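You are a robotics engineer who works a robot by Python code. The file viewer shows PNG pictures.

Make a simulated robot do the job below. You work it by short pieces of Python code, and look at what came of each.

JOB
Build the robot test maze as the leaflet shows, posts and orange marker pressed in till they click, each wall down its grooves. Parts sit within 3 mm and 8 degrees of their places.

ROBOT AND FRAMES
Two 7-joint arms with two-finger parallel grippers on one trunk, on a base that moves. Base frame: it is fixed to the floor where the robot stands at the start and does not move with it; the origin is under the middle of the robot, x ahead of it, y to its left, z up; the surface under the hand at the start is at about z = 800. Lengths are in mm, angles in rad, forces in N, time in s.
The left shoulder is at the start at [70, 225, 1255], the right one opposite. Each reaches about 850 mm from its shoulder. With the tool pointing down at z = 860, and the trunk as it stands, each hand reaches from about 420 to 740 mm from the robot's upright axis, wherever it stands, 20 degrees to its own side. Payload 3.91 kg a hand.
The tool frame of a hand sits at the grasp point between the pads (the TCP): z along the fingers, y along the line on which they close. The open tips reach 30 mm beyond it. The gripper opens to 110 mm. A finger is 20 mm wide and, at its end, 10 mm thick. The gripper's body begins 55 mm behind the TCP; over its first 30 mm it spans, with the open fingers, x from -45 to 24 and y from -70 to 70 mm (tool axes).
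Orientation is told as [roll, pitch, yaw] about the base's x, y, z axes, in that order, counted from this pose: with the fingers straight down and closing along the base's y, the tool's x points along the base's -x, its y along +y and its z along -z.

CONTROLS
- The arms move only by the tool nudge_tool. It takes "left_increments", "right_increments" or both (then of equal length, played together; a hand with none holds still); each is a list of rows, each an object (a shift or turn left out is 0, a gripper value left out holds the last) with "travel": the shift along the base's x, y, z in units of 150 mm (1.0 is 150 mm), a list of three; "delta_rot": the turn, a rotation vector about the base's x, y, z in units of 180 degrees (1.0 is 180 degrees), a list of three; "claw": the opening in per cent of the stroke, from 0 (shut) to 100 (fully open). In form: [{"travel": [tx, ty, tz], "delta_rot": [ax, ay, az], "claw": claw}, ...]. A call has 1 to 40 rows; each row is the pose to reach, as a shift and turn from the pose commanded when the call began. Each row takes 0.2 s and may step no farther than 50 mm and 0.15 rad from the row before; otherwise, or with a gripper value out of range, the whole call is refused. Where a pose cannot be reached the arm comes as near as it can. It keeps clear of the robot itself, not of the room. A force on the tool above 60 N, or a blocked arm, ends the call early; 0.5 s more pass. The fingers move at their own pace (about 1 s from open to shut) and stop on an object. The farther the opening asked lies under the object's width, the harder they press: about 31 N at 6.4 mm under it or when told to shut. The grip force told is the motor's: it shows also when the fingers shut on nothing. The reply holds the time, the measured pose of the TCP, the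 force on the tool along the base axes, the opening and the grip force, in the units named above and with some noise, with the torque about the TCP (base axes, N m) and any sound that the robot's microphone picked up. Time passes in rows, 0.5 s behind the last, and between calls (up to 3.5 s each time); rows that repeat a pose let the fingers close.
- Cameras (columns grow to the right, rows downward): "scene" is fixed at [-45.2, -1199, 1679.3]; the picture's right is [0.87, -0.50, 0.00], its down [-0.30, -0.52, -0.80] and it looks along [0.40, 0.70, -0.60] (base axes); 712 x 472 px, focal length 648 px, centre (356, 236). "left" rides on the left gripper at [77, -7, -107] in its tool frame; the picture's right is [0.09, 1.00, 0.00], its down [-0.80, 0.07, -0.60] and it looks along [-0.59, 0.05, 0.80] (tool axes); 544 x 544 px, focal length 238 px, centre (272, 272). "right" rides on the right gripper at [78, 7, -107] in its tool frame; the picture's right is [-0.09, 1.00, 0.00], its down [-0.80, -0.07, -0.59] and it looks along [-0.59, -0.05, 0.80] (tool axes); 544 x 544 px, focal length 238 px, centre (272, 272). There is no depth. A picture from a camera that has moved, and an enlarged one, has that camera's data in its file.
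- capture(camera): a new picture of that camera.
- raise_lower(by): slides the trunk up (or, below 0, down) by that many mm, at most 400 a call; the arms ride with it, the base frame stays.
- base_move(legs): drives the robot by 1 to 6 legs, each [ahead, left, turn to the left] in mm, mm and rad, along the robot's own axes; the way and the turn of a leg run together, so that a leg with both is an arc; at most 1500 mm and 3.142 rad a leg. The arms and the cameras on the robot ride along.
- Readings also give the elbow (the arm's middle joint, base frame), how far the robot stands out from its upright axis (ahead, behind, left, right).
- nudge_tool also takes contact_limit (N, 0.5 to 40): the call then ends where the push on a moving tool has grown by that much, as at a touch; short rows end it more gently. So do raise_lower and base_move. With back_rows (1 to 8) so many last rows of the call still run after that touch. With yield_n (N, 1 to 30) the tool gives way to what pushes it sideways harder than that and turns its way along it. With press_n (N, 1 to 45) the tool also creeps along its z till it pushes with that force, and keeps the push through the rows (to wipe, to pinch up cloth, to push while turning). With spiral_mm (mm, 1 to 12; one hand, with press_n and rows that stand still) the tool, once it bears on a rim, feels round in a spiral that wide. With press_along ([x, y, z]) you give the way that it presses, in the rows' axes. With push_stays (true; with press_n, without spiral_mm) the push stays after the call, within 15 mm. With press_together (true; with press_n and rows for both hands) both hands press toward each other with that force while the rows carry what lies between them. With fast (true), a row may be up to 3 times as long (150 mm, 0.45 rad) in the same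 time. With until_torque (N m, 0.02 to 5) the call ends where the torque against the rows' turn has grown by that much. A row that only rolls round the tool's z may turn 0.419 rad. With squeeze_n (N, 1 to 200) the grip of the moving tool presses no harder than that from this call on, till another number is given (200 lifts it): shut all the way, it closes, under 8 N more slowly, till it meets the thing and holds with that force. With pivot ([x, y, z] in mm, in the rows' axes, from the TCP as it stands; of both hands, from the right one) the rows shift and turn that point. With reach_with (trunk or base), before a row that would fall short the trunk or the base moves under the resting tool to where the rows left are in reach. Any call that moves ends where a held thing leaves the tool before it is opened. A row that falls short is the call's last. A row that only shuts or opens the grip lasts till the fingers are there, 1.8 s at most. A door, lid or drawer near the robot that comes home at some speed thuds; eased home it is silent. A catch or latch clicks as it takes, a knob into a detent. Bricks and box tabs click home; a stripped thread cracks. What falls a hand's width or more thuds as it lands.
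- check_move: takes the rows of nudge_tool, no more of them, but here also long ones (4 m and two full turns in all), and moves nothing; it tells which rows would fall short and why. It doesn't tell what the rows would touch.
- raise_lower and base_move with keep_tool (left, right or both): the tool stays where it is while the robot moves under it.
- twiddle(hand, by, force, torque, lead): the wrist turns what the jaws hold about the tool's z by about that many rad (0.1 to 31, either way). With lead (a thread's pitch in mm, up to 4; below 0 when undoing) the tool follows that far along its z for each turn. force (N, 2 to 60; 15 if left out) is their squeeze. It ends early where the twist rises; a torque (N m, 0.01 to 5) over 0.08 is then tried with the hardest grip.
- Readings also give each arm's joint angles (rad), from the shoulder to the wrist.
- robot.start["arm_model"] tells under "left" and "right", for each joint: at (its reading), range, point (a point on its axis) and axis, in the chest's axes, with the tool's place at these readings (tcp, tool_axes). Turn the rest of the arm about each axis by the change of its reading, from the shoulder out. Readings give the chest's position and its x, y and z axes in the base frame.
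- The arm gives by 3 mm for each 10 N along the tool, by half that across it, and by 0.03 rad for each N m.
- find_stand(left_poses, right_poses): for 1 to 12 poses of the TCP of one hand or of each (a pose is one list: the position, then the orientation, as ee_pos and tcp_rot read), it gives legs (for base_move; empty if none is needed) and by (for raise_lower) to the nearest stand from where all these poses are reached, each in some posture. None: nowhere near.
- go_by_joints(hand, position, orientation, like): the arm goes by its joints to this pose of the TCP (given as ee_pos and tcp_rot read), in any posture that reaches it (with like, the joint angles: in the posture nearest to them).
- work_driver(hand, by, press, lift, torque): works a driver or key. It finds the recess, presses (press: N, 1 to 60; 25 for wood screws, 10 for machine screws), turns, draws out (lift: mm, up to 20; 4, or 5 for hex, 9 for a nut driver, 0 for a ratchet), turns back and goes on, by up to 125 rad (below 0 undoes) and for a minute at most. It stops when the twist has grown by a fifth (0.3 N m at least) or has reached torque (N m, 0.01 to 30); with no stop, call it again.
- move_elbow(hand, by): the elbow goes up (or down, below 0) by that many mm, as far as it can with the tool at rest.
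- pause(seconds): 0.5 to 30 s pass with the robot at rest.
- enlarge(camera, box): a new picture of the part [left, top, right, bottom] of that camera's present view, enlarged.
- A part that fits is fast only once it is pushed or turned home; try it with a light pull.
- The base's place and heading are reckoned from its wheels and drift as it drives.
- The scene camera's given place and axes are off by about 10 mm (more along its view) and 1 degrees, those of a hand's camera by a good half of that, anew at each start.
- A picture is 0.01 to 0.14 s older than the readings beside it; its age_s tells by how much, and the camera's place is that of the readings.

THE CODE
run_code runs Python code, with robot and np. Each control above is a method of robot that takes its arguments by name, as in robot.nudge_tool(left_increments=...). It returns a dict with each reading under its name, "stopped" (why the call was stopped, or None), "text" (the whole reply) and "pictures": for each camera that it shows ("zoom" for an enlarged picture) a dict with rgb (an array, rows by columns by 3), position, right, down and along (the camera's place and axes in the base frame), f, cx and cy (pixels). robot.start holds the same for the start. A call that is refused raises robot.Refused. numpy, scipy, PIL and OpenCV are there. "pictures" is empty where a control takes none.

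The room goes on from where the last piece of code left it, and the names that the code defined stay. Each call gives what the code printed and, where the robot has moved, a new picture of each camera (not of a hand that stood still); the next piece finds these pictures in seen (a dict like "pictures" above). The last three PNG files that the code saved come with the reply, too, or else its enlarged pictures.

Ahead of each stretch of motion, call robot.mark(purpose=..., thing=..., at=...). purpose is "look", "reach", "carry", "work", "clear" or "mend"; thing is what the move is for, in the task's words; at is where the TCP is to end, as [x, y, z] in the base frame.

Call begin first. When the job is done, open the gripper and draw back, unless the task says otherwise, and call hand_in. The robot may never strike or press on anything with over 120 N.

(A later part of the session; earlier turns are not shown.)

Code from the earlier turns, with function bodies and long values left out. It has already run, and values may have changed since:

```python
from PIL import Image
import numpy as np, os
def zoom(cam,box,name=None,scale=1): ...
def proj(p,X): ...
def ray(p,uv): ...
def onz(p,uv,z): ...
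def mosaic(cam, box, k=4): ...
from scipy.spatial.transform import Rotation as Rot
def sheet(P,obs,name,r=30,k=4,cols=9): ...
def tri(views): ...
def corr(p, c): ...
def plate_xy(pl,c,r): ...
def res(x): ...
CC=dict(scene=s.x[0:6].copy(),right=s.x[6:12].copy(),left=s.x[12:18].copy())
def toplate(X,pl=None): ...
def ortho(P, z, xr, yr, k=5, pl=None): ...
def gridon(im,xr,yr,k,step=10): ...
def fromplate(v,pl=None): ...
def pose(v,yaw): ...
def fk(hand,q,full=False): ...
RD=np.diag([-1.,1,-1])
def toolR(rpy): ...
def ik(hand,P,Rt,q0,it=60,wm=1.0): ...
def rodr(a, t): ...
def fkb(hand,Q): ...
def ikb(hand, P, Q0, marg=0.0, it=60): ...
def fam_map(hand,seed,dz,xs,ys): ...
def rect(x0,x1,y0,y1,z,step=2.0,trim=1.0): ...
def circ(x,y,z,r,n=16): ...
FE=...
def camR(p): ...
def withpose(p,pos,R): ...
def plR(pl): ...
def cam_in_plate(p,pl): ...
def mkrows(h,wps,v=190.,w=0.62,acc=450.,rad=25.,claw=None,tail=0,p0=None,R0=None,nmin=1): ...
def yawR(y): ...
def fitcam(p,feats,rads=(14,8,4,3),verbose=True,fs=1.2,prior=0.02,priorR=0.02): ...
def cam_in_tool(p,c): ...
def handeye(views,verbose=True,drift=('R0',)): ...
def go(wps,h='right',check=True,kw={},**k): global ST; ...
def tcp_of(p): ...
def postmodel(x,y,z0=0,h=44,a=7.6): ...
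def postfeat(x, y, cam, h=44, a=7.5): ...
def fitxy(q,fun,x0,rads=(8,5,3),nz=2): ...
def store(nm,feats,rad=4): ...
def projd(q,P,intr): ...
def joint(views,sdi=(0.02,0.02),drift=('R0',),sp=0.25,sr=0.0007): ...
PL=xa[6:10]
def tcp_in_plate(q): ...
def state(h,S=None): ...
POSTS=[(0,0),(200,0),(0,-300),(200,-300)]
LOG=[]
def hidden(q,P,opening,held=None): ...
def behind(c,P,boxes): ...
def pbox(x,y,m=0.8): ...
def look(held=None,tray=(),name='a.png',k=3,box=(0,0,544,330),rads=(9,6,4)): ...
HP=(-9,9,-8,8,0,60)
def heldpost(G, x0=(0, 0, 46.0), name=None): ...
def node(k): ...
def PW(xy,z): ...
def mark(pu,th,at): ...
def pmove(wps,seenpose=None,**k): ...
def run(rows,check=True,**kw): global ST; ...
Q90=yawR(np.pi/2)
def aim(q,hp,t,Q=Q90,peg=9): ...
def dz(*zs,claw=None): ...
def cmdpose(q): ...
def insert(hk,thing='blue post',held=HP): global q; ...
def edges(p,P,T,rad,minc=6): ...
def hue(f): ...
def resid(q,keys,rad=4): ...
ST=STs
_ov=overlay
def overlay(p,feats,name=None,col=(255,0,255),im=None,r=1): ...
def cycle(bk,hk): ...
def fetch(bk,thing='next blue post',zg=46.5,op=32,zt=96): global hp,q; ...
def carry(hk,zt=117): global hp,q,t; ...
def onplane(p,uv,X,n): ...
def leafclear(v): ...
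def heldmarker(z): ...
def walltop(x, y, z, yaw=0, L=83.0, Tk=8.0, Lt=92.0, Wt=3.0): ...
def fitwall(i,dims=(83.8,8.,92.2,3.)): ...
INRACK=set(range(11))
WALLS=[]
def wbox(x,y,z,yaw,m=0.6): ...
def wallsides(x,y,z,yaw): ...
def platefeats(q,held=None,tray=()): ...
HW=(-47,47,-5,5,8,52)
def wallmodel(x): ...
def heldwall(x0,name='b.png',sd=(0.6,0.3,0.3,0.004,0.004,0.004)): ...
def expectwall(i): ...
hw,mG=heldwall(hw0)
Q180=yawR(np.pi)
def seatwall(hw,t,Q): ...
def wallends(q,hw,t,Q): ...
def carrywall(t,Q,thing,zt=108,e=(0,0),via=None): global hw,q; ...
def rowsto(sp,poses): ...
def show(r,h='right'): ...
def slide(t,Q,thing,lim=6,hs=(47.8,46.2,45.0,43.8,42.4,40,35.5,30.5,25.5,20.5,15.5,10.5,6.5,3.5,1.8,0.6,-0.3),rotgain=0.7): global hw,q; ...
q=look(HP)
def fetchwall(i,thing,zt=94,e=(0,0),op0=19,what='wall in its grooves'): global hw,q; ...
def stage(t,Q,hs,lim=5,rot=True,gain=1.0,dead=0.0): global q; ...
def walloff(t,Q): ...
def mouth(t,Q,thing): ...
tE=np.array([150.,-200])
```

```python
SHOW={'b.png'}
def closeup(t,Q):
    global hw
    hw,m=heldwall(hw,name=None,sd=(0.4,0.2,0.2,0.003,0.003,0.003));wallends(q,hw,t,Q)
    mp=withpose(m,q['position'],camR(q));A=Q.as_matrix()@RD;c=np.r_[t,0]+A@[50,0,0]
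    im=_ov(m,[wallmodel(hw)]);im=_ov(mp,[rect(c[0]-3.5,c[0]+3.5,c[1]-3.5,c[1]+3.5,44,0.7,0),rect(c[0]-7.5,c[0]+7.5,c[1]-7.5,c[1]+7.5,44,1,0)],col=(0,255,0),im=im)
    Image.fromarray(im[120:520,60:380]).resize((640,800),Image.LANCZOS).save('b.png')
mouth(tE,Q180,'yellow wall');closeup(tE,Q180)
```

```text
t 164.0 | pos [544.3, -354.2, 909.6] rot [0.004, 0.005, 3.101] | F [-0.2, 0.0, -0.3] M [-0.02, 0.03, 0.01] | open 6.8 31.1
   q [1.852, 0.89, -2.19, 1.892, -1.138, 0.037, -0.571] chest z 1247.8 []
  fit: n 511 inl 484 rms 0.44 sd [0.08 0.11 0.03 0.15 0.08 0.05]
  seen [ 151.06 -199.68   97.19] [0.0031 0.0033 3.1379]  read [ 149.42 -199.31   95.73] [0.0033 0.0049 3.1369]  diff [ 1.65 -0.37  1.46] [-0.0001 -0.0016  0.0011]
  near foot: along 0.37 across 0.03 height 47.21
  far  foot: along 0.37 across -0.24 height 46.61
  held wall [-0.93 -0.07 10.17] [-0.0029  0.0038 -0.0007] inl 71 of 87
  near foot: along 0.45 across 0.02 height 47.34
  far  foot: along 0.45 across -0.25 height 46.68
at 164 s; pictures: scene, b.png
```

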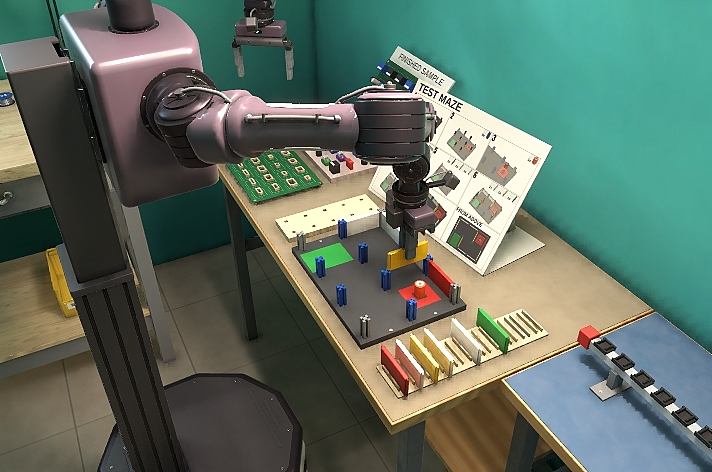

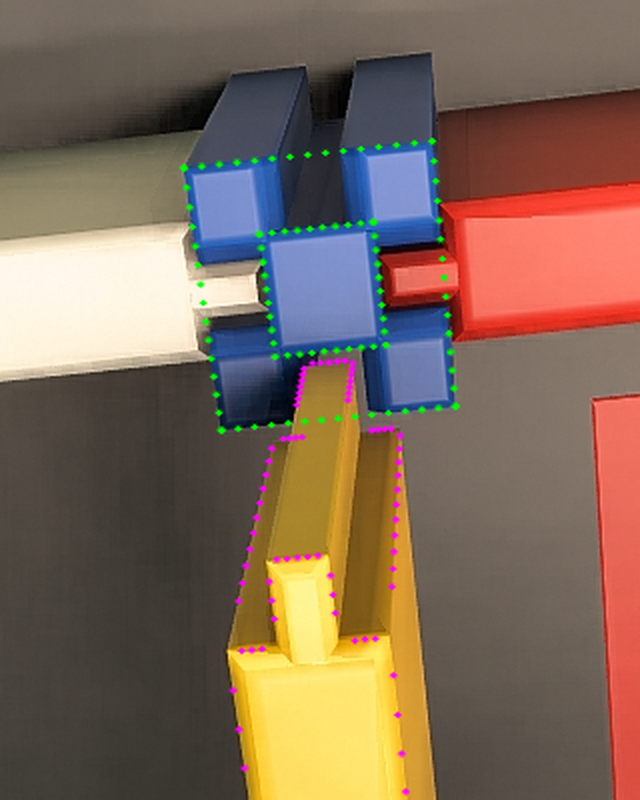

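```python
def down(t,Q):
    h=stage(t,Q,(46.2,45.2,44.2,43.0,41.3,38.5,34,29.5,26),rot=False,dead=0.15)
    assert ST['stopped'] is None and 'heard' not in ST['text'],'check'
    h=stage(t,Q,(22,17,12,7.5,4.2,2.2,0.9,0.0),rot=False,dead=0.2,lim=6)
    G=zoom('right',[215,125,315,225]);overlay(cam_in_tool(G,CC['right']),[(wallmodel(hw)[0][wallmodel(hw)[0][:,2]<hw[2]+2],None)],'b.png')
    assert h<2
    WALLS.append((t[0],t[1],0. if Q is Q90 else np.pi/2))
    assert 'heard' not in ST['text'],'sound'
down(tE,Q180)
```

```text
t 166.3 | pos [544.3, -354.2, 890.1] rot [0.001, 0.006, 3.101] | F [-0.2, 1.1, 0.0] M [0.05, -0.03, 0.07] | open 6.8 30.9
   q [1.803, 0.88, -2.201, 1.866, -1.093, 0.005, -0.586] chest z 1247.8 ['heard: pop']
  fit: n 430 inl 409 rms 0.43 sd [0.07 0.1  0.03 0.16 0.09 0.05]
  seen [ 150.57 -200.36   75.86] [0.001  0.0046 3.1393]  read [ 149.16 -201.15   75.43] [0.0007 0.0039 3.1396]  diff [1.41 0.79 0.44] [ 0.0002  0.0007 -0.0003]
  near foot: along 0.01 across 0.54 height 26.07
  far  foot: along 0.02 across 0.38 height 25.30
Traceback (most recent call last):
  File "code66", line 10, in <module>
    down(tE,Q180)
    ~~~~^^^^^^^^^
  File "code66", line 4, in down
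    assert ST['stopped'] is None and 'heard' not in ST['text'],'check'
           ^^^^^^^^^^^^^^^^^^^^^^^^^^^^^^^^^^^^^^^^^^^^^^^^^^^
AssertionError: check
at 166 s; pictures: scene, right, 691_zoom.png, 692_zoom.png, 693_zoom.png
```

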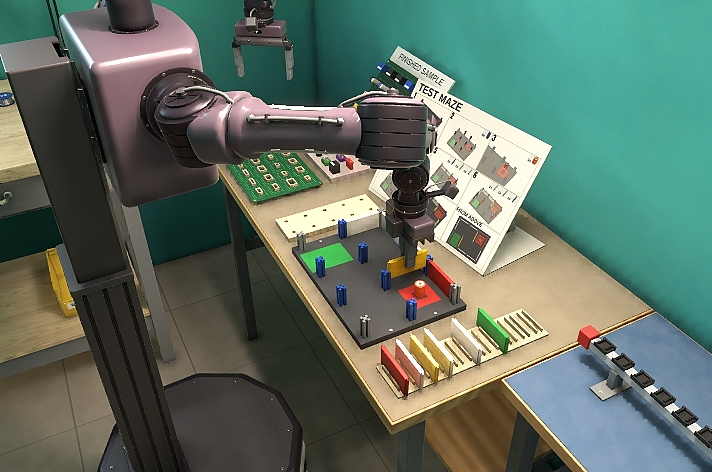

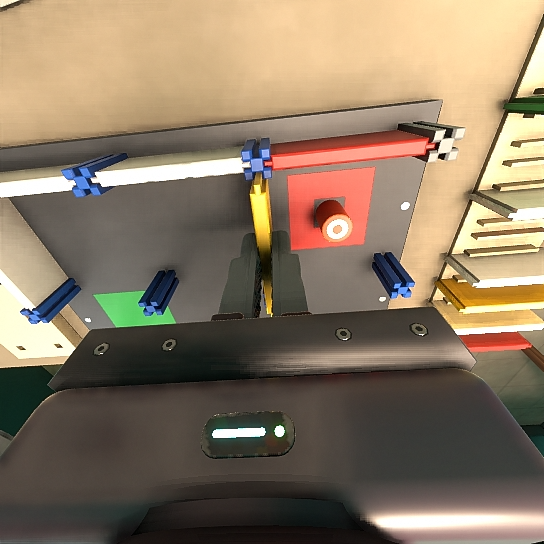

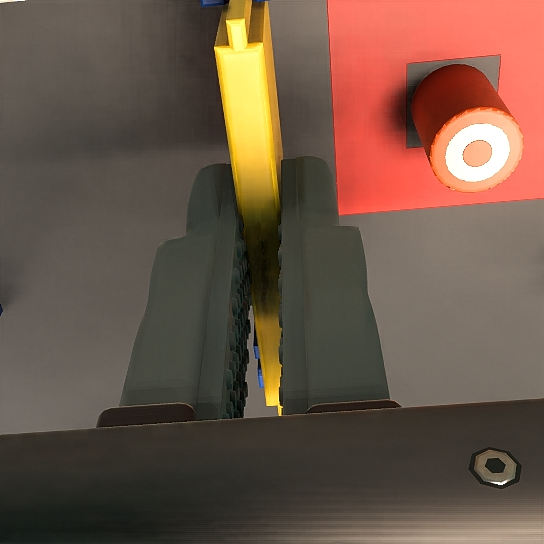

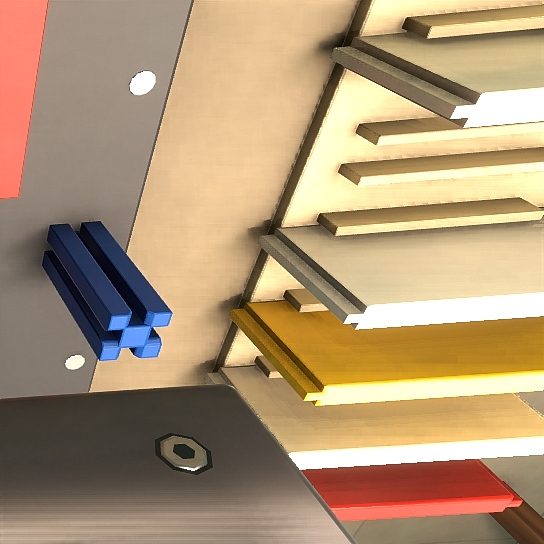

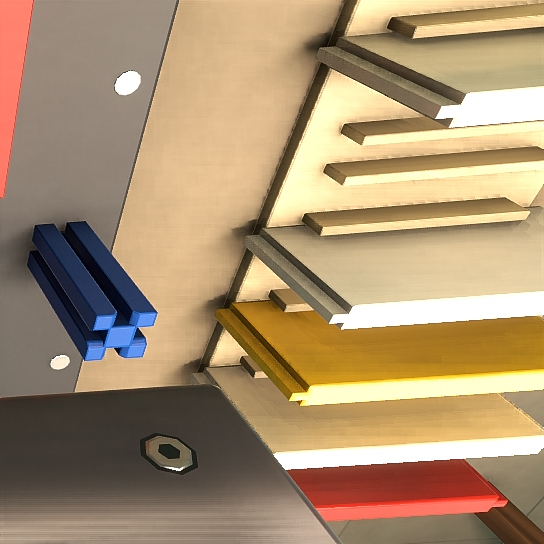

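```python
G=zoom('right',[225,125,295,195]);g=withpose(G,q['position'],camR(q))
f=lambda x:tuple(np.r_[a,b] for a,b in zip(rect(x[0]-3.5,x[0]+3.5,x[1]-3.5,x[1]+3.5,44,0.8,0.8),rect(x[0]+2,x[0]+7.5,x[1]-7.5,x[1]+7.5,43.6,0.8,0.8)))
print('post (200,-200) top',fitxy(g,lambda x:rect(x[0]-3.5,x[0]+3.5,x[1]-3.5,x[1]+3.5,44,0.8,0.8),(200,-200)))
Image.fromarray(_ov(g,[postmodel(200,-200,a=7.5),rect(192.5,207.5,-207.5,-192.5,44,1,0)],col=(0,255,0))).resize((900,900),Image.LANCZOS).save('b.png')
Sn=mosaic('scene',[290,200,480,345],5)
sq=cam_in_plate(corr(Sn,CC['scene']),PL)
ft=[FE['green'],FE['red']]+[FE[k] for k in ('s00','s30','s31')]+[postfeat(*p,sq) for p in ((0,0),(0,-300),(200,-300),(0,-100),(0,-200),(100,-100),(100,-300))]
sq=fitcam(sq,ft,rads=(14,9,6,4,3),prior=0.15,priorR=0.3)
for p in ((0,-100),(0,-200),(100,-100),(100,-300),(100,-200),(100,0)):
    print(p,fitxy(sq,lambda x:rect(x[0]-3.5,x[0]+3.5,x[1]-3.5,x[1]+3.5,44,1,0.8),p,rads=(4,3)))
Image.fromarray(_ov(sq,[postmodel(*p,a=7.5) for p in POSTS],col=(0,255,0),r=0)).save('a.png')
```

```text
post (200,-200) top (array([ 199.99863995, -200.03486017]), 33, 32)
  fit: n 504 inl 500 rms 0.36 sd [0.62 0.73 0.36 0.16 0.13 0.11]
(0, -100) (array([  0.04478204, -99.95319204]), 28, 28)
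(0, -200) (array([   0.04663136, -200.01100468]), 29, 28)
(100, -100) (array([ 99.97981948, -99.9008545 ]), 27, 28)
(100, -300) (array([ 100.05847186, -299.96542683]), 26, 28)
(100, -200) (array([ 100.03480481, -200.16322083]), 27, 28)
(100, 0) (array([100.11366278,   0.04126301]), 24, 28)
at 166 s; pictures: b.png, a.png
```

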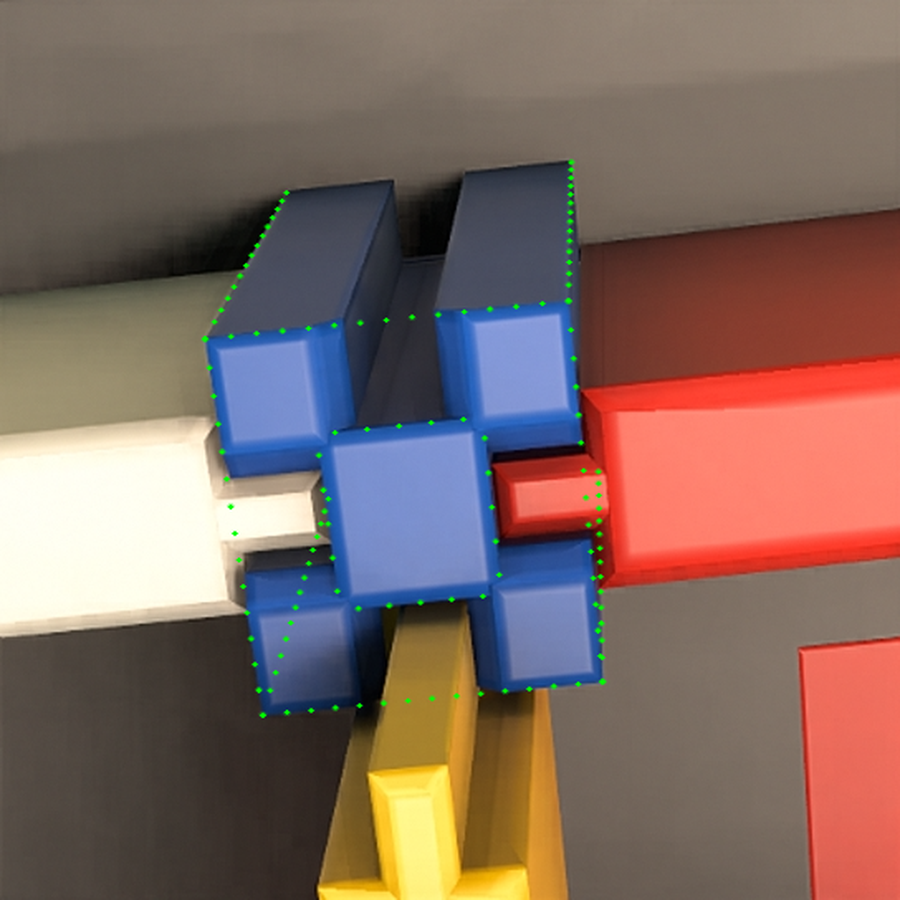

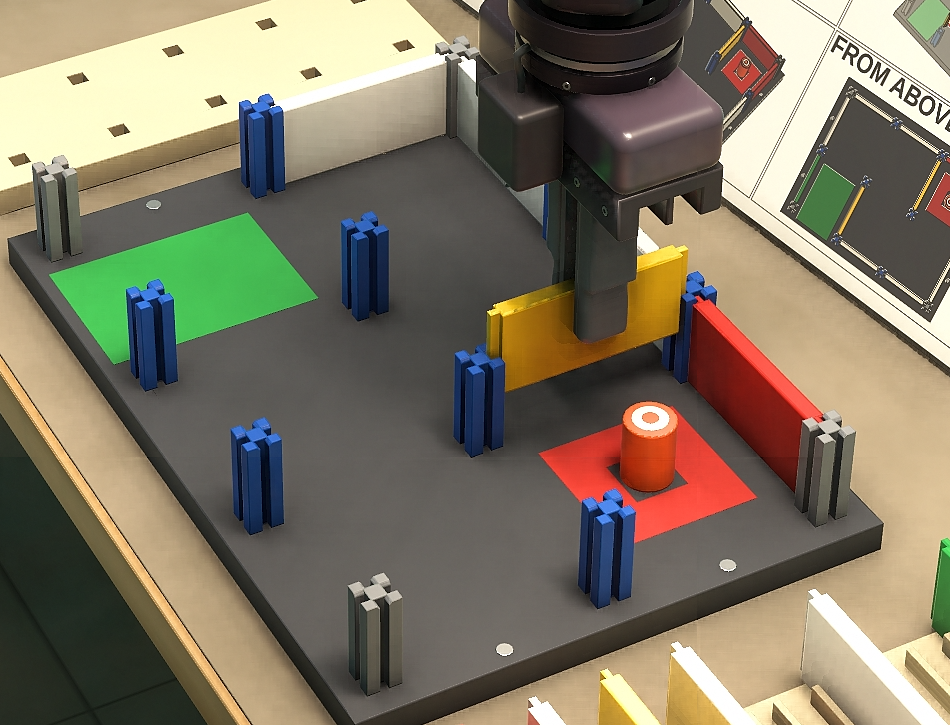

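```python
t=tE;Q=Q180
h=stage(t,Q,(23,18,13,8,4.2,2.2,0.9,0.0),rot=False,dead=0.2,lim=6)
G=zoom('right',[215,125,315,225]);overlay(cam_in_tool(G,CC['right']),[(wallmodel(hw)[0][wallmodel(hw)[0][:,2]<hw[2]+2],None)],'b.png')
print(h);WALLS.append((150.,-200.,np.pi/2))
```

```text
t 168.1 | pos [542.1, -353.5, 864.5] rot [0.003, 0.006, 3.1] | F [1.0, 0.2, 1.7] M [0.02, 0.07, 0.01] | open 6.8 30.7
   q [1.717, 0.866, -2.178, 1.824, -1.065, -0.037, -0.607] chest z 1247.9 []
  fit: n 258 inl 246 rms 0.30 sd [0.11 0.09 0.04 0.18 0.15 0.08]
  seen [ 150.2  -200.09   51.28] [0.0027 0.0041 3.1382]  read [ 149.09 -201.59   50.7 ] [0.0031 0.004  3.138 ]  diff [1.11 1.5  0.58] [-0.0004  0.0001  0.0002]
  near foot: along -0.37 across 0.40 height 1.47
  far  foot: along -0.37 across 0.15 height 0.74
1.103410858597158
at 168 s; pictures: scene, right, b.png
```

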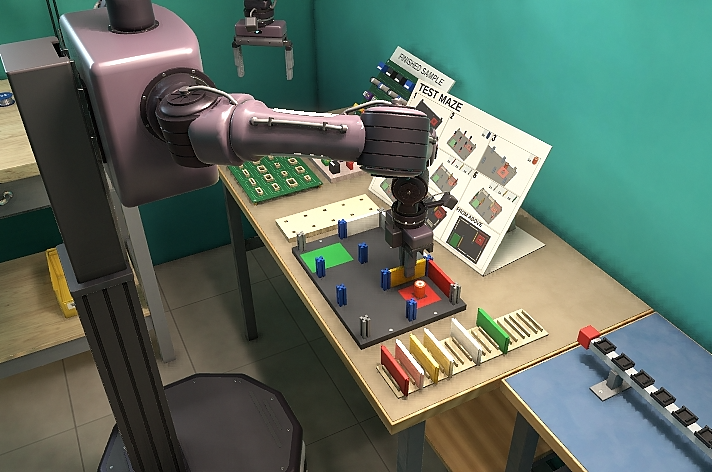

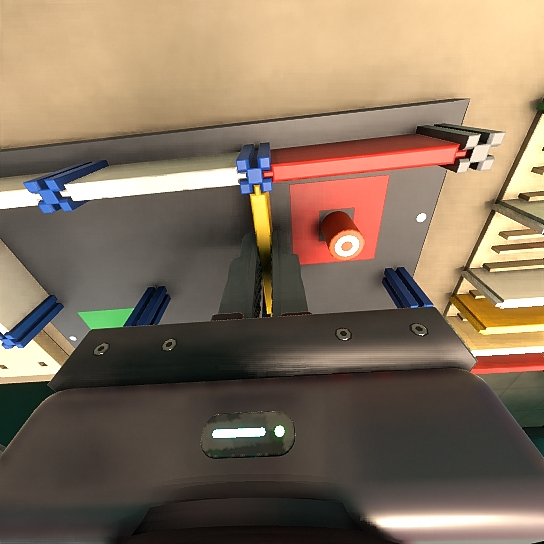

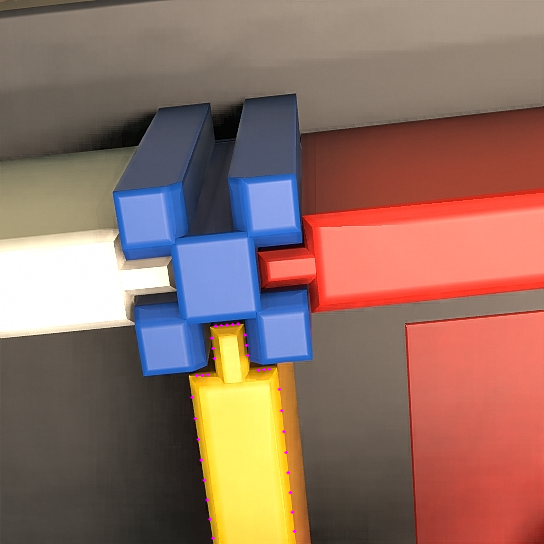

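```python
def repost(p,Q):
    global q
    sp=cmdpose(q)
    mark('mend','blue post that popped loose',fromplate((p[0],p[1],47)))
    run([{'travel':[0,0,0],'claw':30/1.1}],check=False)
    run(pmove([((p[0],p[1],47),Q)],sp,v=100,claw=30))
    POSTS.remove(p);q=look();POSTS.append(p)
SHOW={'a.png'}
repost((100.,-200.),Q180)
```

```text
t 169.1 | pos [543.5, -353.6, 864.0] rot [0.004, 0.006, 3.1] | F [0.7, -0.5, -0.4] M [0.02, 0.0, -0.01] | open 30.0 0.0
   q [1.716, 0.862, -2.178, 1.822, -1.065, -0.035, -0.606] chest z 1247.8 []
t 170.4 | pos [494.7, -351.5, 859.5] rot [0.001, -0.003, 3.108] | F [-0.4, 0.3, -0.2] M [0.0, 0.01, -0.01] | open 30.0 0.1
   q [1.709, 0.956, -2.19, 1.986, -1.07, -0.124, -0.564] chest z 1247.8 []
  fit: n 334 inl 330 rms 0.38 sd [0.05 0.11 0.03 0.19 0.07 0.05]
  seen [ 100.67 -199.53   46.82] [-0.0006 -0.0061 -3.138 ]  read [ 100.48 -201.28   45.6 ] [ 0.0012 -0.0036 -3.1392]  diff [0.18 1.76 1.22] [-0.0017 -0.0025  0.0012]
at 170 s; pictures: scene, right, a.png
```

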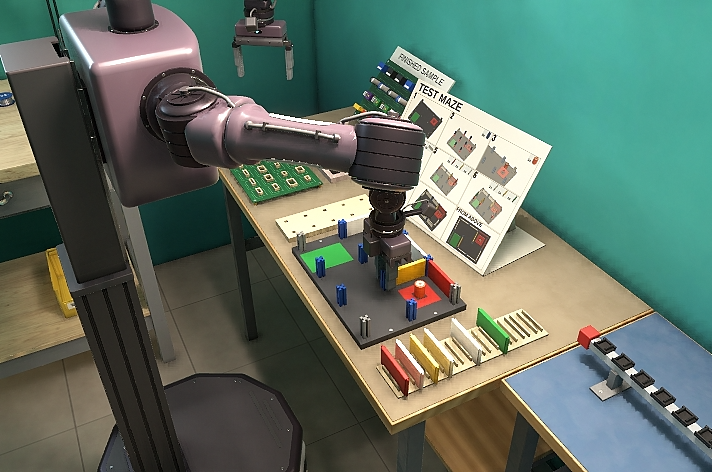

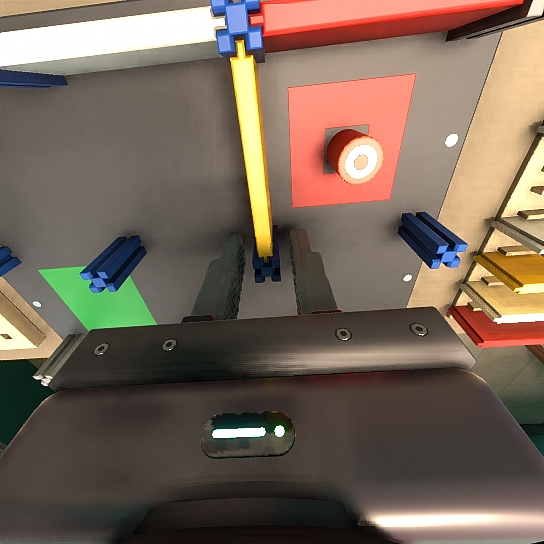

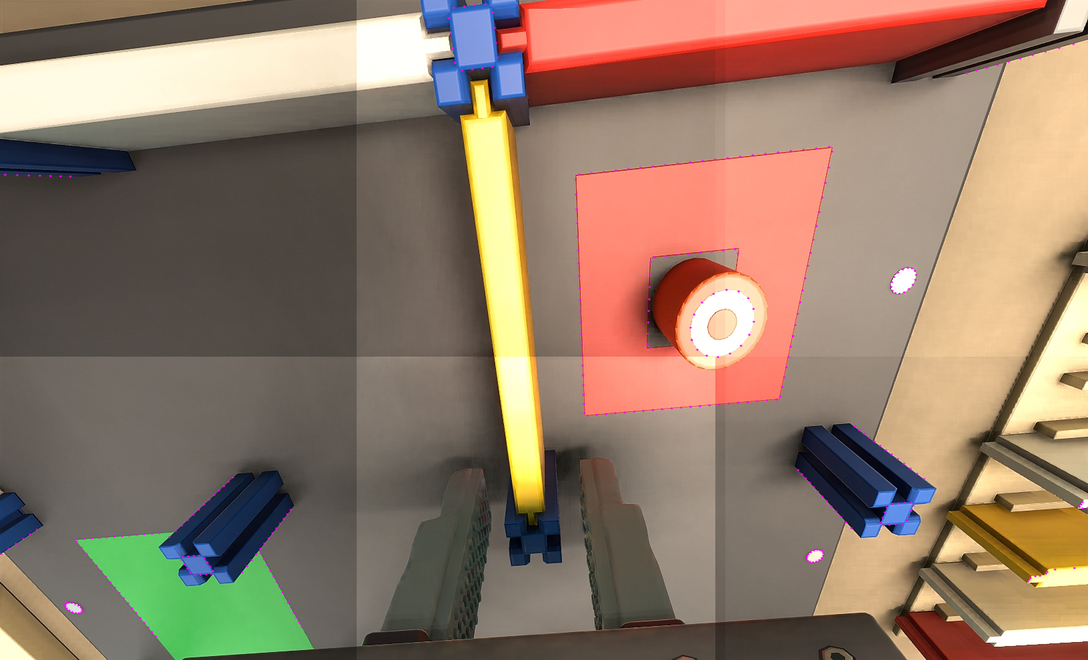

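```python
d=plR(PL)@np.array([0,-0.45,0])/150
rows=[{'travel':list(map(float,d))},{'travel':list(map(float,d)),'claw':0}]+[{'travel':[float(d[0]),float(d[1]),z/150]} for z in (-1.2,-2.4,-3.2)]
run(rows,check=False)
```

```text
t 171.9 | pos [493.8, -350.8, 858.8] rot [-0.005, -0.007, 3.105] | F [1.0, -1.0, 4.1] M [0.08, 0.13, -0.04] | open 14.6 30.9
   q [1.705, 0.958, -2.19, 1.981, -1.068, -0.12, -0.571] chest z 1248.8 ['heard: snap']
at 172 s; pictures: scene, right
```

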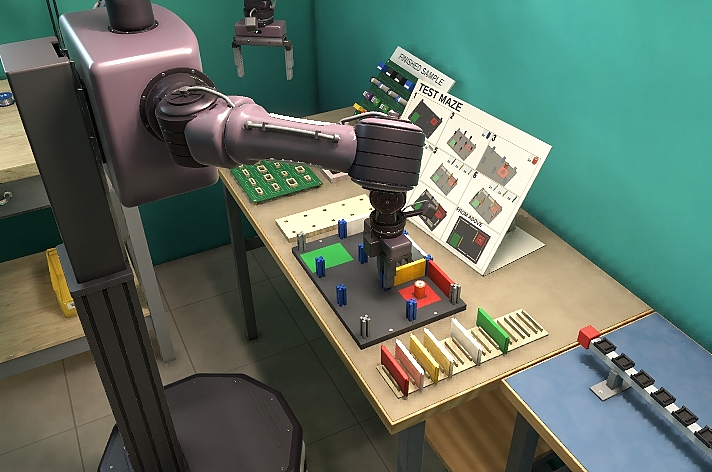

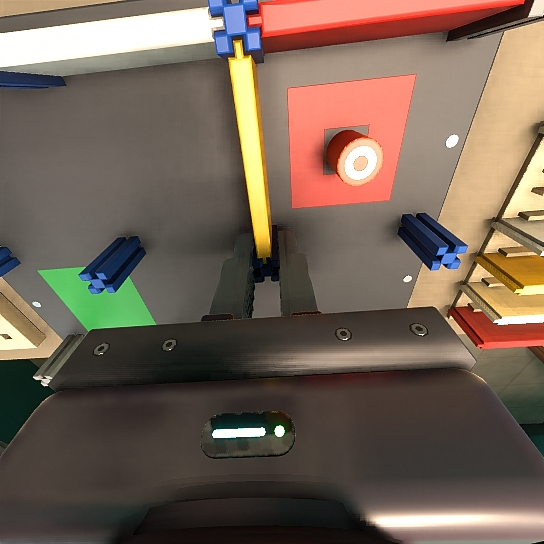

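```python
def look(held=None,tray=(),name='a.png',k=3,box=(0,0,544,330),rads=(9,6,4),prior=0.7,priorR=0.5):
    M=mosaic('right',list(box),k)
    q0=cam_in_plate(corr(M,CC['right']),PL+[-0.3,-0.3,-0.9,0])
    f=platefeats(q0,held,tray)
    if len(f[0])<130: prior,priorR=1.2,3.0
    q=fitcam(q0,[f],rads=rads,prior=prior,priorR=priorR)
    pp,RR=tcp_in_plate(q);p,R=tcp_of(M)
    print('  seen',pp.round(2),RR.as_euler('xyz').round(4),' less reading',(pp-toplate(p)).round(2),(RR*(yawR(-PL[3])*R).inv()).as_rotvec().round(4))
    LOG.append((M,q,ST))
    if name: overlay(q,[f],name)
    return q
def carrywall(t,Q,thing,zt=126,e=(0,0),hover=54):
    global q,hw
    sp=cmdpose(q);seat,Rs=seatwall(hw,t,Q)
    mark('carry',thing+' to its grooves',fromplate(seat));s=seat+[e[0],e[1],0]
    W=[(sp[0][0],sp[0][1],zt),((s[0],s[1],zt),Q),tuple(s+[0,0,hover])]
    run(pmove(W,sp,rad=[35,8]))
    q=look(HW);closeup(t,Q)
POSTS.remove((100.,-200.));q=look(HP,name=None);POSTS.append((100.,-200.))
SHOW={'a.png','b.png'}
tF=np.array([150.,-300])
fetchwall(0,'red wall',op0=30,what='pressed-in post');carrywall(tF,Q180,'red wall')
```

```text
fit: n 336 inl 332 rms 0.39 sd [0.05 0.11 0.03 0.19 0.07 0.05]
  seen [ 101.01 -200.06   45.98] [-0.0033 -0.0087 -3.1383]  less reading [0.68 0.44 0.69] [0.0008 0.003  0.0008]
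t 173.6 | pos [494.1, -351.2, 858.7] rot [-0.005, -0.01, 3.105] | F [0.2, 0.2, -0.2] M [-0.01, -0.01, -0.03] | open 30.3 0.0
   q [1.705, 0.96, -2.189, 1.979, -1.07, -0.117, -0.571] chest z 1249.4 []
t 178.4 | pos [384.9, -558.0, 853.4] rot [0.0, 0.006, 1.533] | F [2.3, 0.2, 0.1] M [-0.05, -0.09, -0.01] | open 6.7 31.4
   q [1.627, 1.765, -2.087, 1.993, -1.147, -0.201, 0.229] chest z 1249.3 []
  fit: n 118 inl 115 rms 0.46 sd [0.22 0.31 0.39 0.67 0.7  0.35]
  seen [  -0.96 -411.5    41.5 ] [0.0011 0.0044 1.5709]  less reading [-0.16  0.08  1.23] [ 0.0005  0.0029 -0.0007]
  in the rack [-1.57 -1.02  9.14] [ 0.0011 -0.0044  0.0001]
  held wall [-1.72 -0.13  8.95] [-0.0032 -0.0006  0.0006] inl 81 of 90
t 182.5 | pos [541.1, -452.4, 914.1] rot [-0.001, 0.003, 3.097] | F [-0.2, -0.3, 0.2] M [0.02, -0.01, 0.0] | open 6.7 31.2
   q [1.62, 1.185, -1.857, 1.792, -1.326, -0.038, -0.929] chest z 1249.5 []
  fit: n 517 inl 500 rms 0.48 sd [0.06 0.12 0.04 0.16 0.07 0.05]
  seen [ 152.37 -298.93  102.63] [-0.0004  0.0003  3.137 ]  less reading [1.21 0.7  1.3 ] [0.0003 0.0023 0.0017]
  held wall [-1.79 -0.11  8.89] [-0.0018  0.0017  0.0006] inl 82 of 88
  near foot: along 0.67 across -0.90 height 53.84
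  far  foot: along 0.67 across -1.38 height 53.65
at 182 s; pictures: scene, right, a.png, b.png
```

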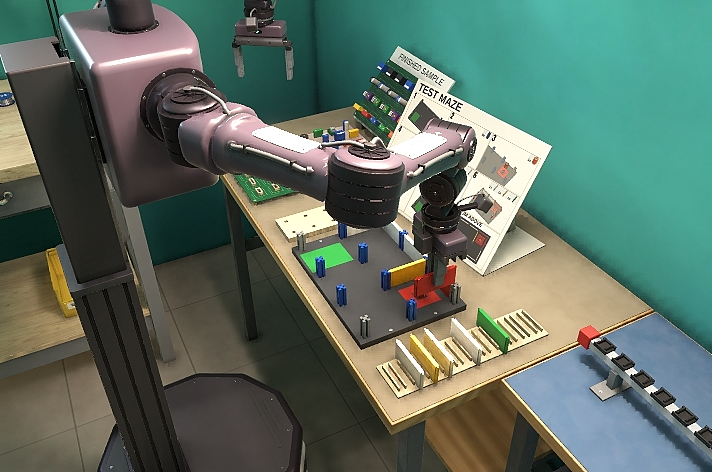

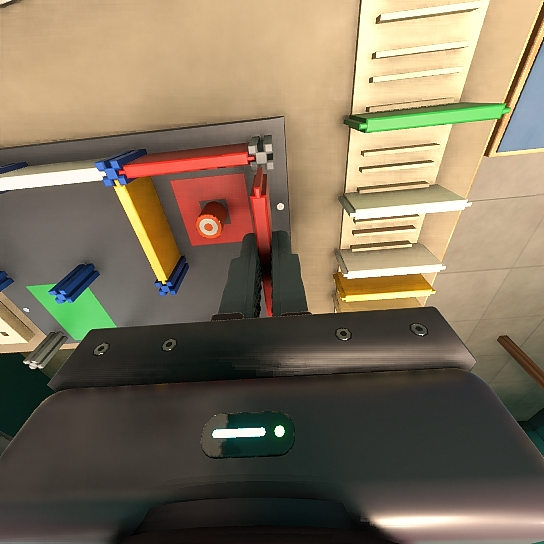

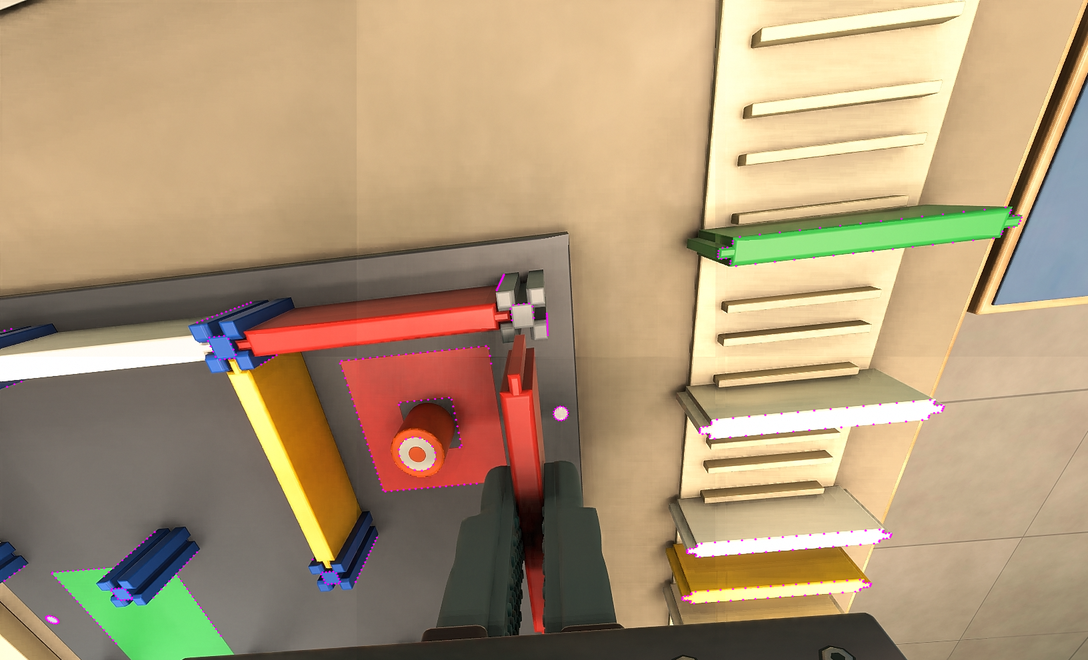

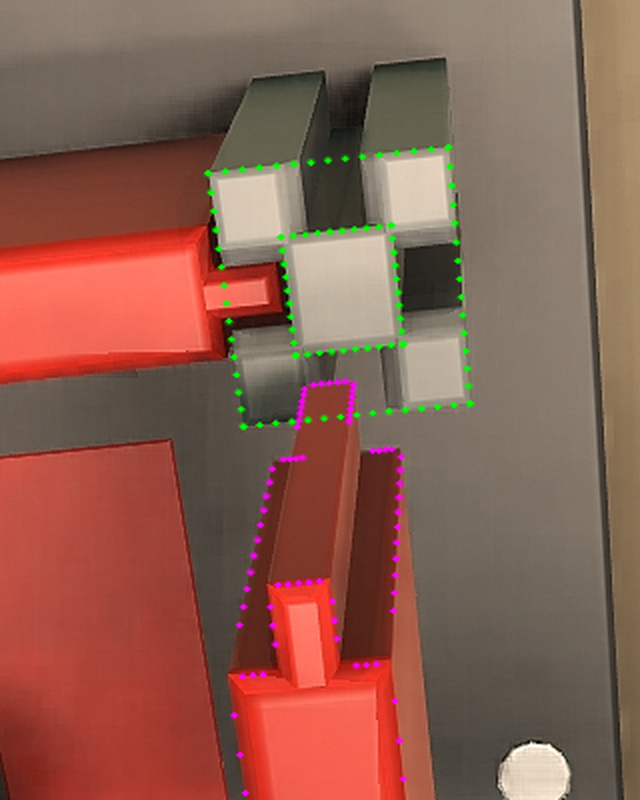

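```python
def stage(t,Q,hs,lim=5,rot=1.0,dead=0.0,bias=(0,0)):
    global q
    sp=tcp_in_plate(q);seat,Rs=seatwall(hw,t,Q)
    rv=(Rs*sp[1].inv()).as_rotvec();rv=rv*(np.abs(rv)>0.002)*rot
    Rs=Rot.from_rotvec(rv)*sp[1]
    seat=np.r_[t,0]-Rs.as_matrix()@RD@(hw[:3]+Rot.from_rotvec(hw[3:6]).apply([0,0,40.]))
    d=seat[:2]-sp[0][:2];seat[:2]=sp[0][:2]+d*(np.abs(d)>dead)+bias
    print('  correction',(seat[:2]-sp[0][:2]).round(2),rv.round(4))
    run(rowsto(sp,[(seat+[0,0,h],Rs) for h in hs]),contact_limit=lim)
    q=look(HW);wallends(q,hw,t,Q)
    return tcp_in_plate(q)[0][2]-seat[2]
def mouth(t,Q,thing):
    mark('work','slide the '+thing+' down its grooves',fromplate(seatwall(hw,t,Q)[0]))
    stage(t,Q,(52,49,46.5),rot=0.8);closeup(t,Q)
SHOW={'b.png'};mouth(tF,Q180,'red wall')
```

```text
correction [-0.67 -1.13] [0.     0.     0.0042]
t 183.4 | pos [541.1, -452.8, 907.2] rot [0.0, 0.0, 3.107] | F [-0.6, -0.1, -1.1] M [-0.02, -0.01, -0.01] | open 6.7 31.0
   q [1.606, 1.182, -1.862, 1.784, -1.309, -0.044, -0.942] chest z 1249.5 []
  fit: n 487 inl 463 rms 0.46 sd [0.07 0.13 0.04 0.18 0.08 0.05]
  seen [ 152.27 -299.68   95.5 ] [-0.0005 -0.0016 -3.1381]  less reading [0.22 0.4  1.63] [-0.0012  0.0012 -0.0003]
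  near foot: along 0.48 across -0.51 height 46.62
  far  foot: along 0.48 across -0.25 height 46.61
  held wall [-1.78 -0.11  8.85] [-0.0017  0.0026  0.0006] inl 80 of 87
  near foot: along 0.52 across -0.51 height 46.70
  far  foot: along 0.52 across -0.25 height 46.61
at 183 s; pictures: scene, right, b.png
```

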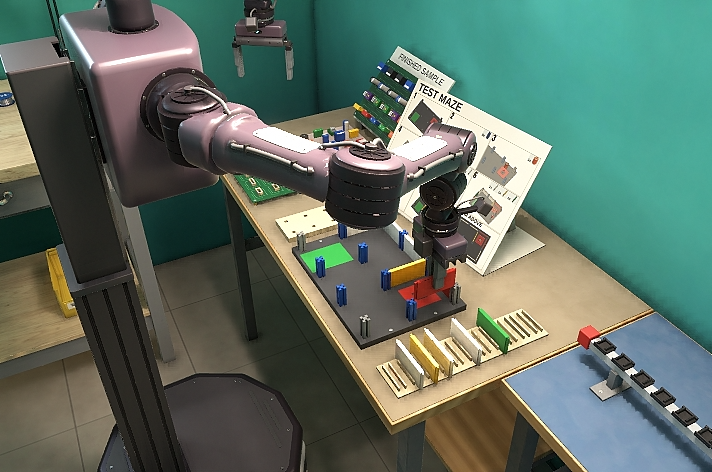

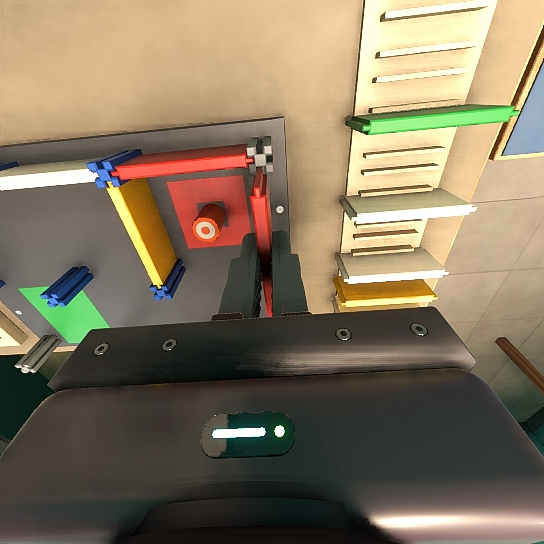

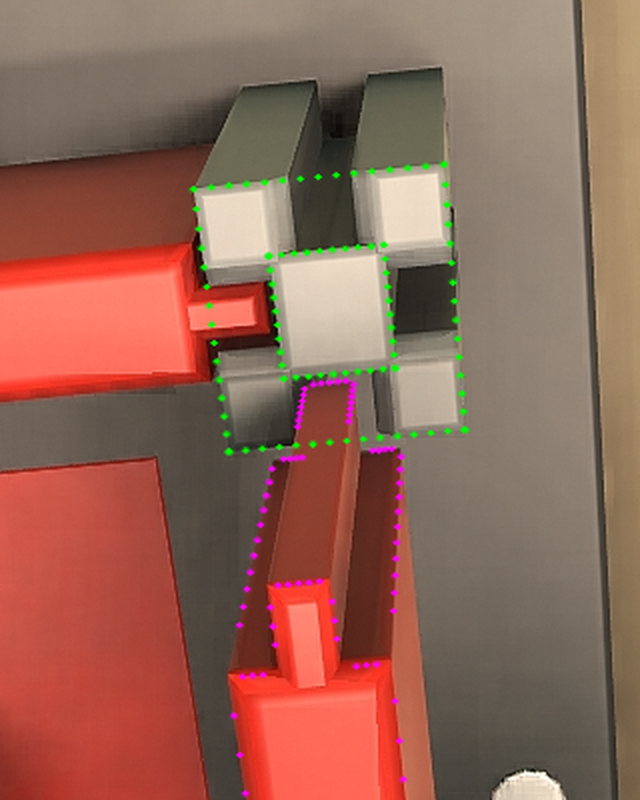

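```python
stage(tF,Q180,(45.5,44.3,43,41.5,39.5),rot=0,dead=9,bias=(-0.3,-0.15));closeup(tF,Q180)
```

```text
correction [-0.3  -0.15] [ 0.  0. -0.]
t 184.8 | pos [540.6, -452.2, 900.9] rot [0.0, 0.0, 3.107] | F [0.6, 0.2, -0.2] M [0.05, 0.0, -0.04] | open 6.7 30.9
   q [1.59, 1.18, -1.868, 1.777, -1.292, -0.052, -0.948] chest z 1249.5 []
  fit: n 461 inl 441 rms 0.51 sd [0.07 0.12 0.04 0.19 0.08 0.05]
  seen [ 151.51 -300.39   88.56] [-0.0005 -0.0021 -3.138 ]  less reading [0.77 0.98 0.79] [ 0.0001  0.003  -0.0001]
  near foot: along -0.27 across 0.19 height 39.74
  far  foot: along -0.27 across 0.47 height 39.69
  held wall [-1.84 -0.11  8.81] [-0.0009 -0.0005  0.0002] inl 79 of 86
  near foot: along -0.45 across 0.14 height 39.63
  far  foot: along -0.45 across 0.45 height 39.87
at 185 s; pictures: scene, right, b.png
```

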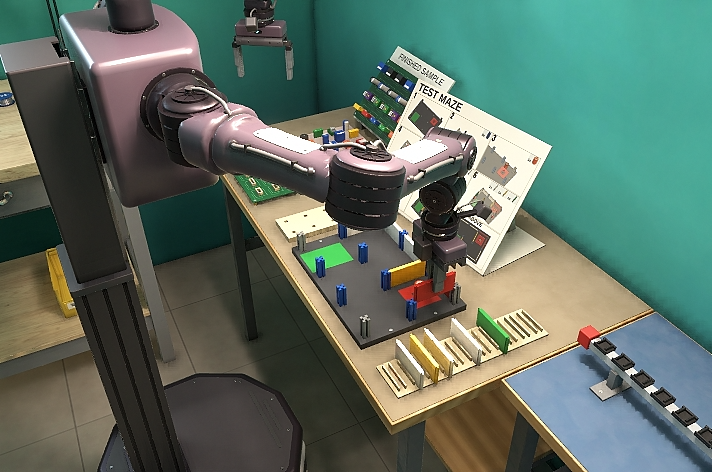

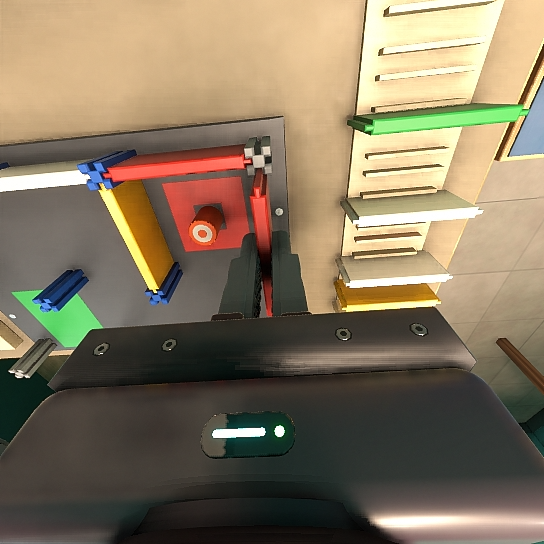

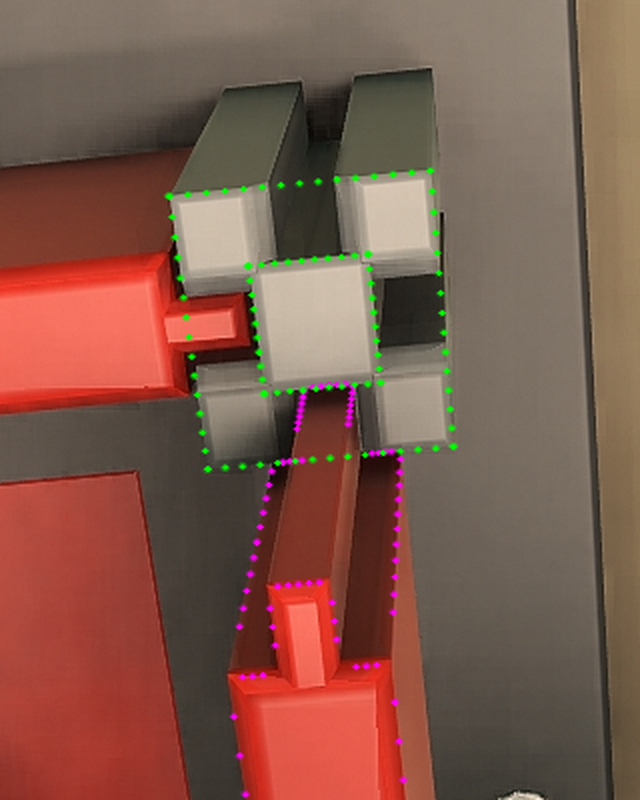

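```python
def finish(t,Q,hs,**k):
    h=stage(t,Q,hs,lim=6,**k)
    G=zoom('right',[215,125,315,225]);overlay(cam_in_tool(G,CC['right']),[(wallmodel(hw)[0][wallmodel(hw)[0][:,2]<hw[2]+2],None)],'b.png')
    assert h<2
    WALLS.append((t[0],t[1],0. if Q is Q90 else np.pi/2))
    assert 'heard' not in ST['text'],'sound'
finish(tF,Q180,(38.5,36,32,27,22,17,12,7.5,4.2,2.2,0.9,0.2),rot=0,dead=9,bias=(0.28,0.36))
```

```text
correction [0.28 0.36] [ 0. -0. -0.]
t 187.6 | pos [541.4, -453.8, 863.0] rot [0.0, 0.002, 3.105] | F [0.4, -0.2, 0.9] M [0.0, -0.04, -0.04] | open 6.7 30.8
   q [1.504, 1.145, -1.892, 1.721, -1.192, -0.087, -0.97] chest z 1249.5 []
  fit: n 253 inl 242 rms 0.55 sd [0.08 0.12 0.04 0.25 0.11 0.07]
  seen [ 151.84 -300.11   49.72] [-0.0008  0.0005 -3.1381]  less reading [ 1.98 -0.03  1.29] [0.0024 0.0019 0.0017]
  near foot: along 0.00 across -0.15 height 0.91
  far  foot: along 0.00 across 0.15 height 0.91
at 188 s; pictures: scene, right, b.png
```

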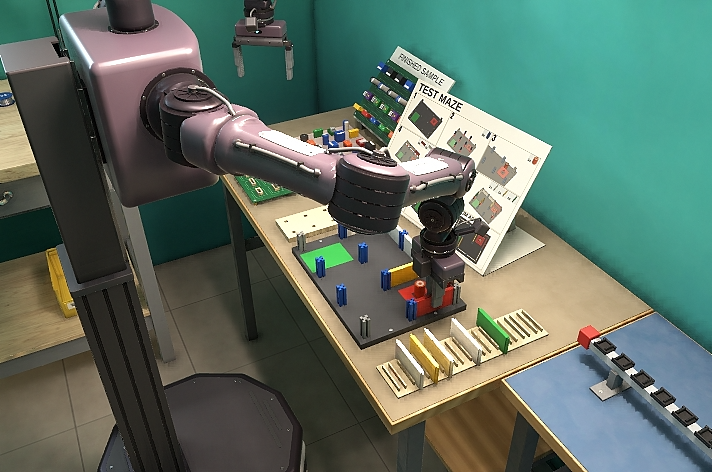

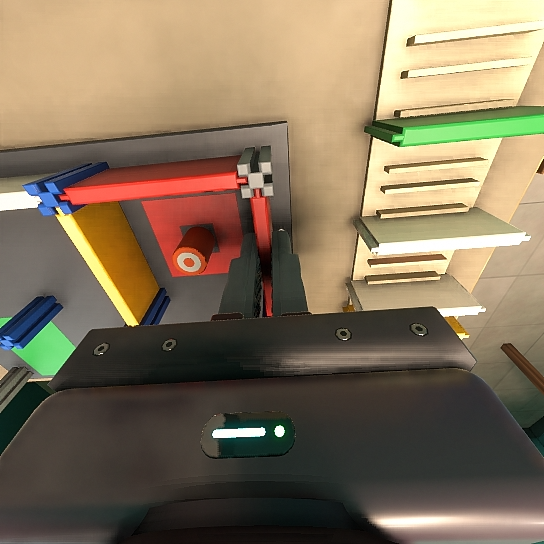

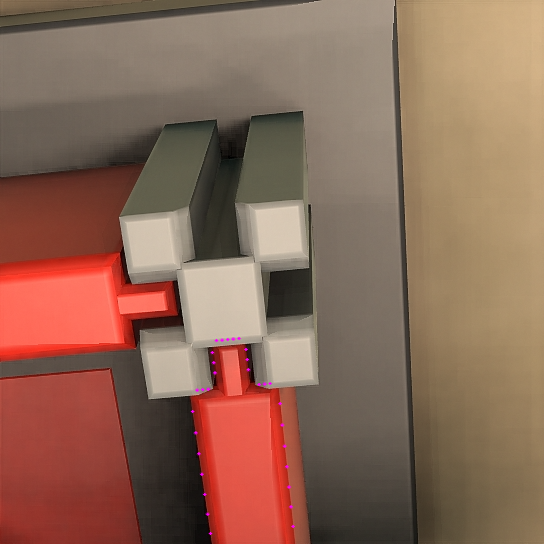

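```python
def carrywall(t,Q,thing,zt=130,e=(0,0),hover=57):
    global q,hw
    sp=cmdpose(q);seat,Rs=seatwall(hw,t,Q)
    mark('carry',thing+' to its grooves',fromplate(seat));s=seat+[e[0],e[1],0]
    W=[(sp[0][0],sp[0][1],zt),((s[0],s[1],zt),Q),tuple(s+[0,0,hover])]
    run(pmove(W,sp,rad=[38,8]))
    q=look(HW);closeup(t,Q)
def mouth(t,Q,thing):
    mark('work','slide the '+thing+' down its grooves',fromplate(seatwall(hw,t,Q)[0]))
    stage(t,Q,(55,52,49,46.5),rot=0.5);closeup(t,Q)
SHOW={'a.png','b.png'}
tG=np.array([50.,0])
fetchwall(7,'green wall');carrywall(tG,Q180,'green wall',e=(-0.3,-0.8))
```

```text
t 188.3 | pos [540.1, -453.4, 860.8] rot [0.0, 0.002, 3.105] | F [-0.3, -0.7, -1.4] M [-0.01, 0.0, -0.01] | open 18.9 0.0
   q [1.504, 1.147, -1.892, 1.721, -1.192, -0.087, -0.972] chest z 1249.4 []
t 193.3 | pos [595.5, -564.2, 854.7] rot [-0.001, 0.003, 1.531] | F [0.5, 0.5, 0.4] M [0.01, -0.01, 0.03] | open 7.2 31.0
   q [1.44, 1.087, -1.819, 1.25, -1.203, 0.051, 0.22] chest z 1247.1 []
  fit: n 87 inl 68 rms 0.65 sd [0.28 0.33 0.64 0.8  1.01 0.54]
  seen [ 209.85 -409.78   42.43] [-0.0069 -0.0001  1.5675]  less reading [0.35 0.15 0.75] [ 0.0006 -0.0092 -0.001 ]
  in the rack [ 0.19 -0.13 10.08] [-0.0069  0.0001 -0.0033]
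  held wall [-1.12 -0.13  9.75] [-0.0013  0.0048 -0.0005] inl 88 of 92
t 197.4 | pos [452.6, -147.6, 919.8] rot [0.008, 0.001, 3.104] | F [-0.8, -1.1, -0.6] M [-0.01, -0.03, 0.01] | open 7.2 31.2
   q [1.752, 0.351, -1.984, 2.056, -1.19, -0.014, 0.133] chest z 1250.1 []
  fit: n 271 inl 252 rms 0.46 sd [0.2  0.24 0.13 0.31 0.25 0.17]
  seen [ 50.24   0.92 106.8 ] [ 0.0072  0.0016 -3.1393]  less reading [0.51 1.41 1.35] [ 0.0034 -0.0002  0.0001]
  held wall [-1.06 -0.1   9.69] [-0.0017  0.0052 -0.0002] inl 81 of 90
  near foot: along -0.53 across -0.71 height 57.43
  far  foot: along -0.53 across -0.48 height 56.80
at 197 s; pictures: scene, right, a.png, b.png
```

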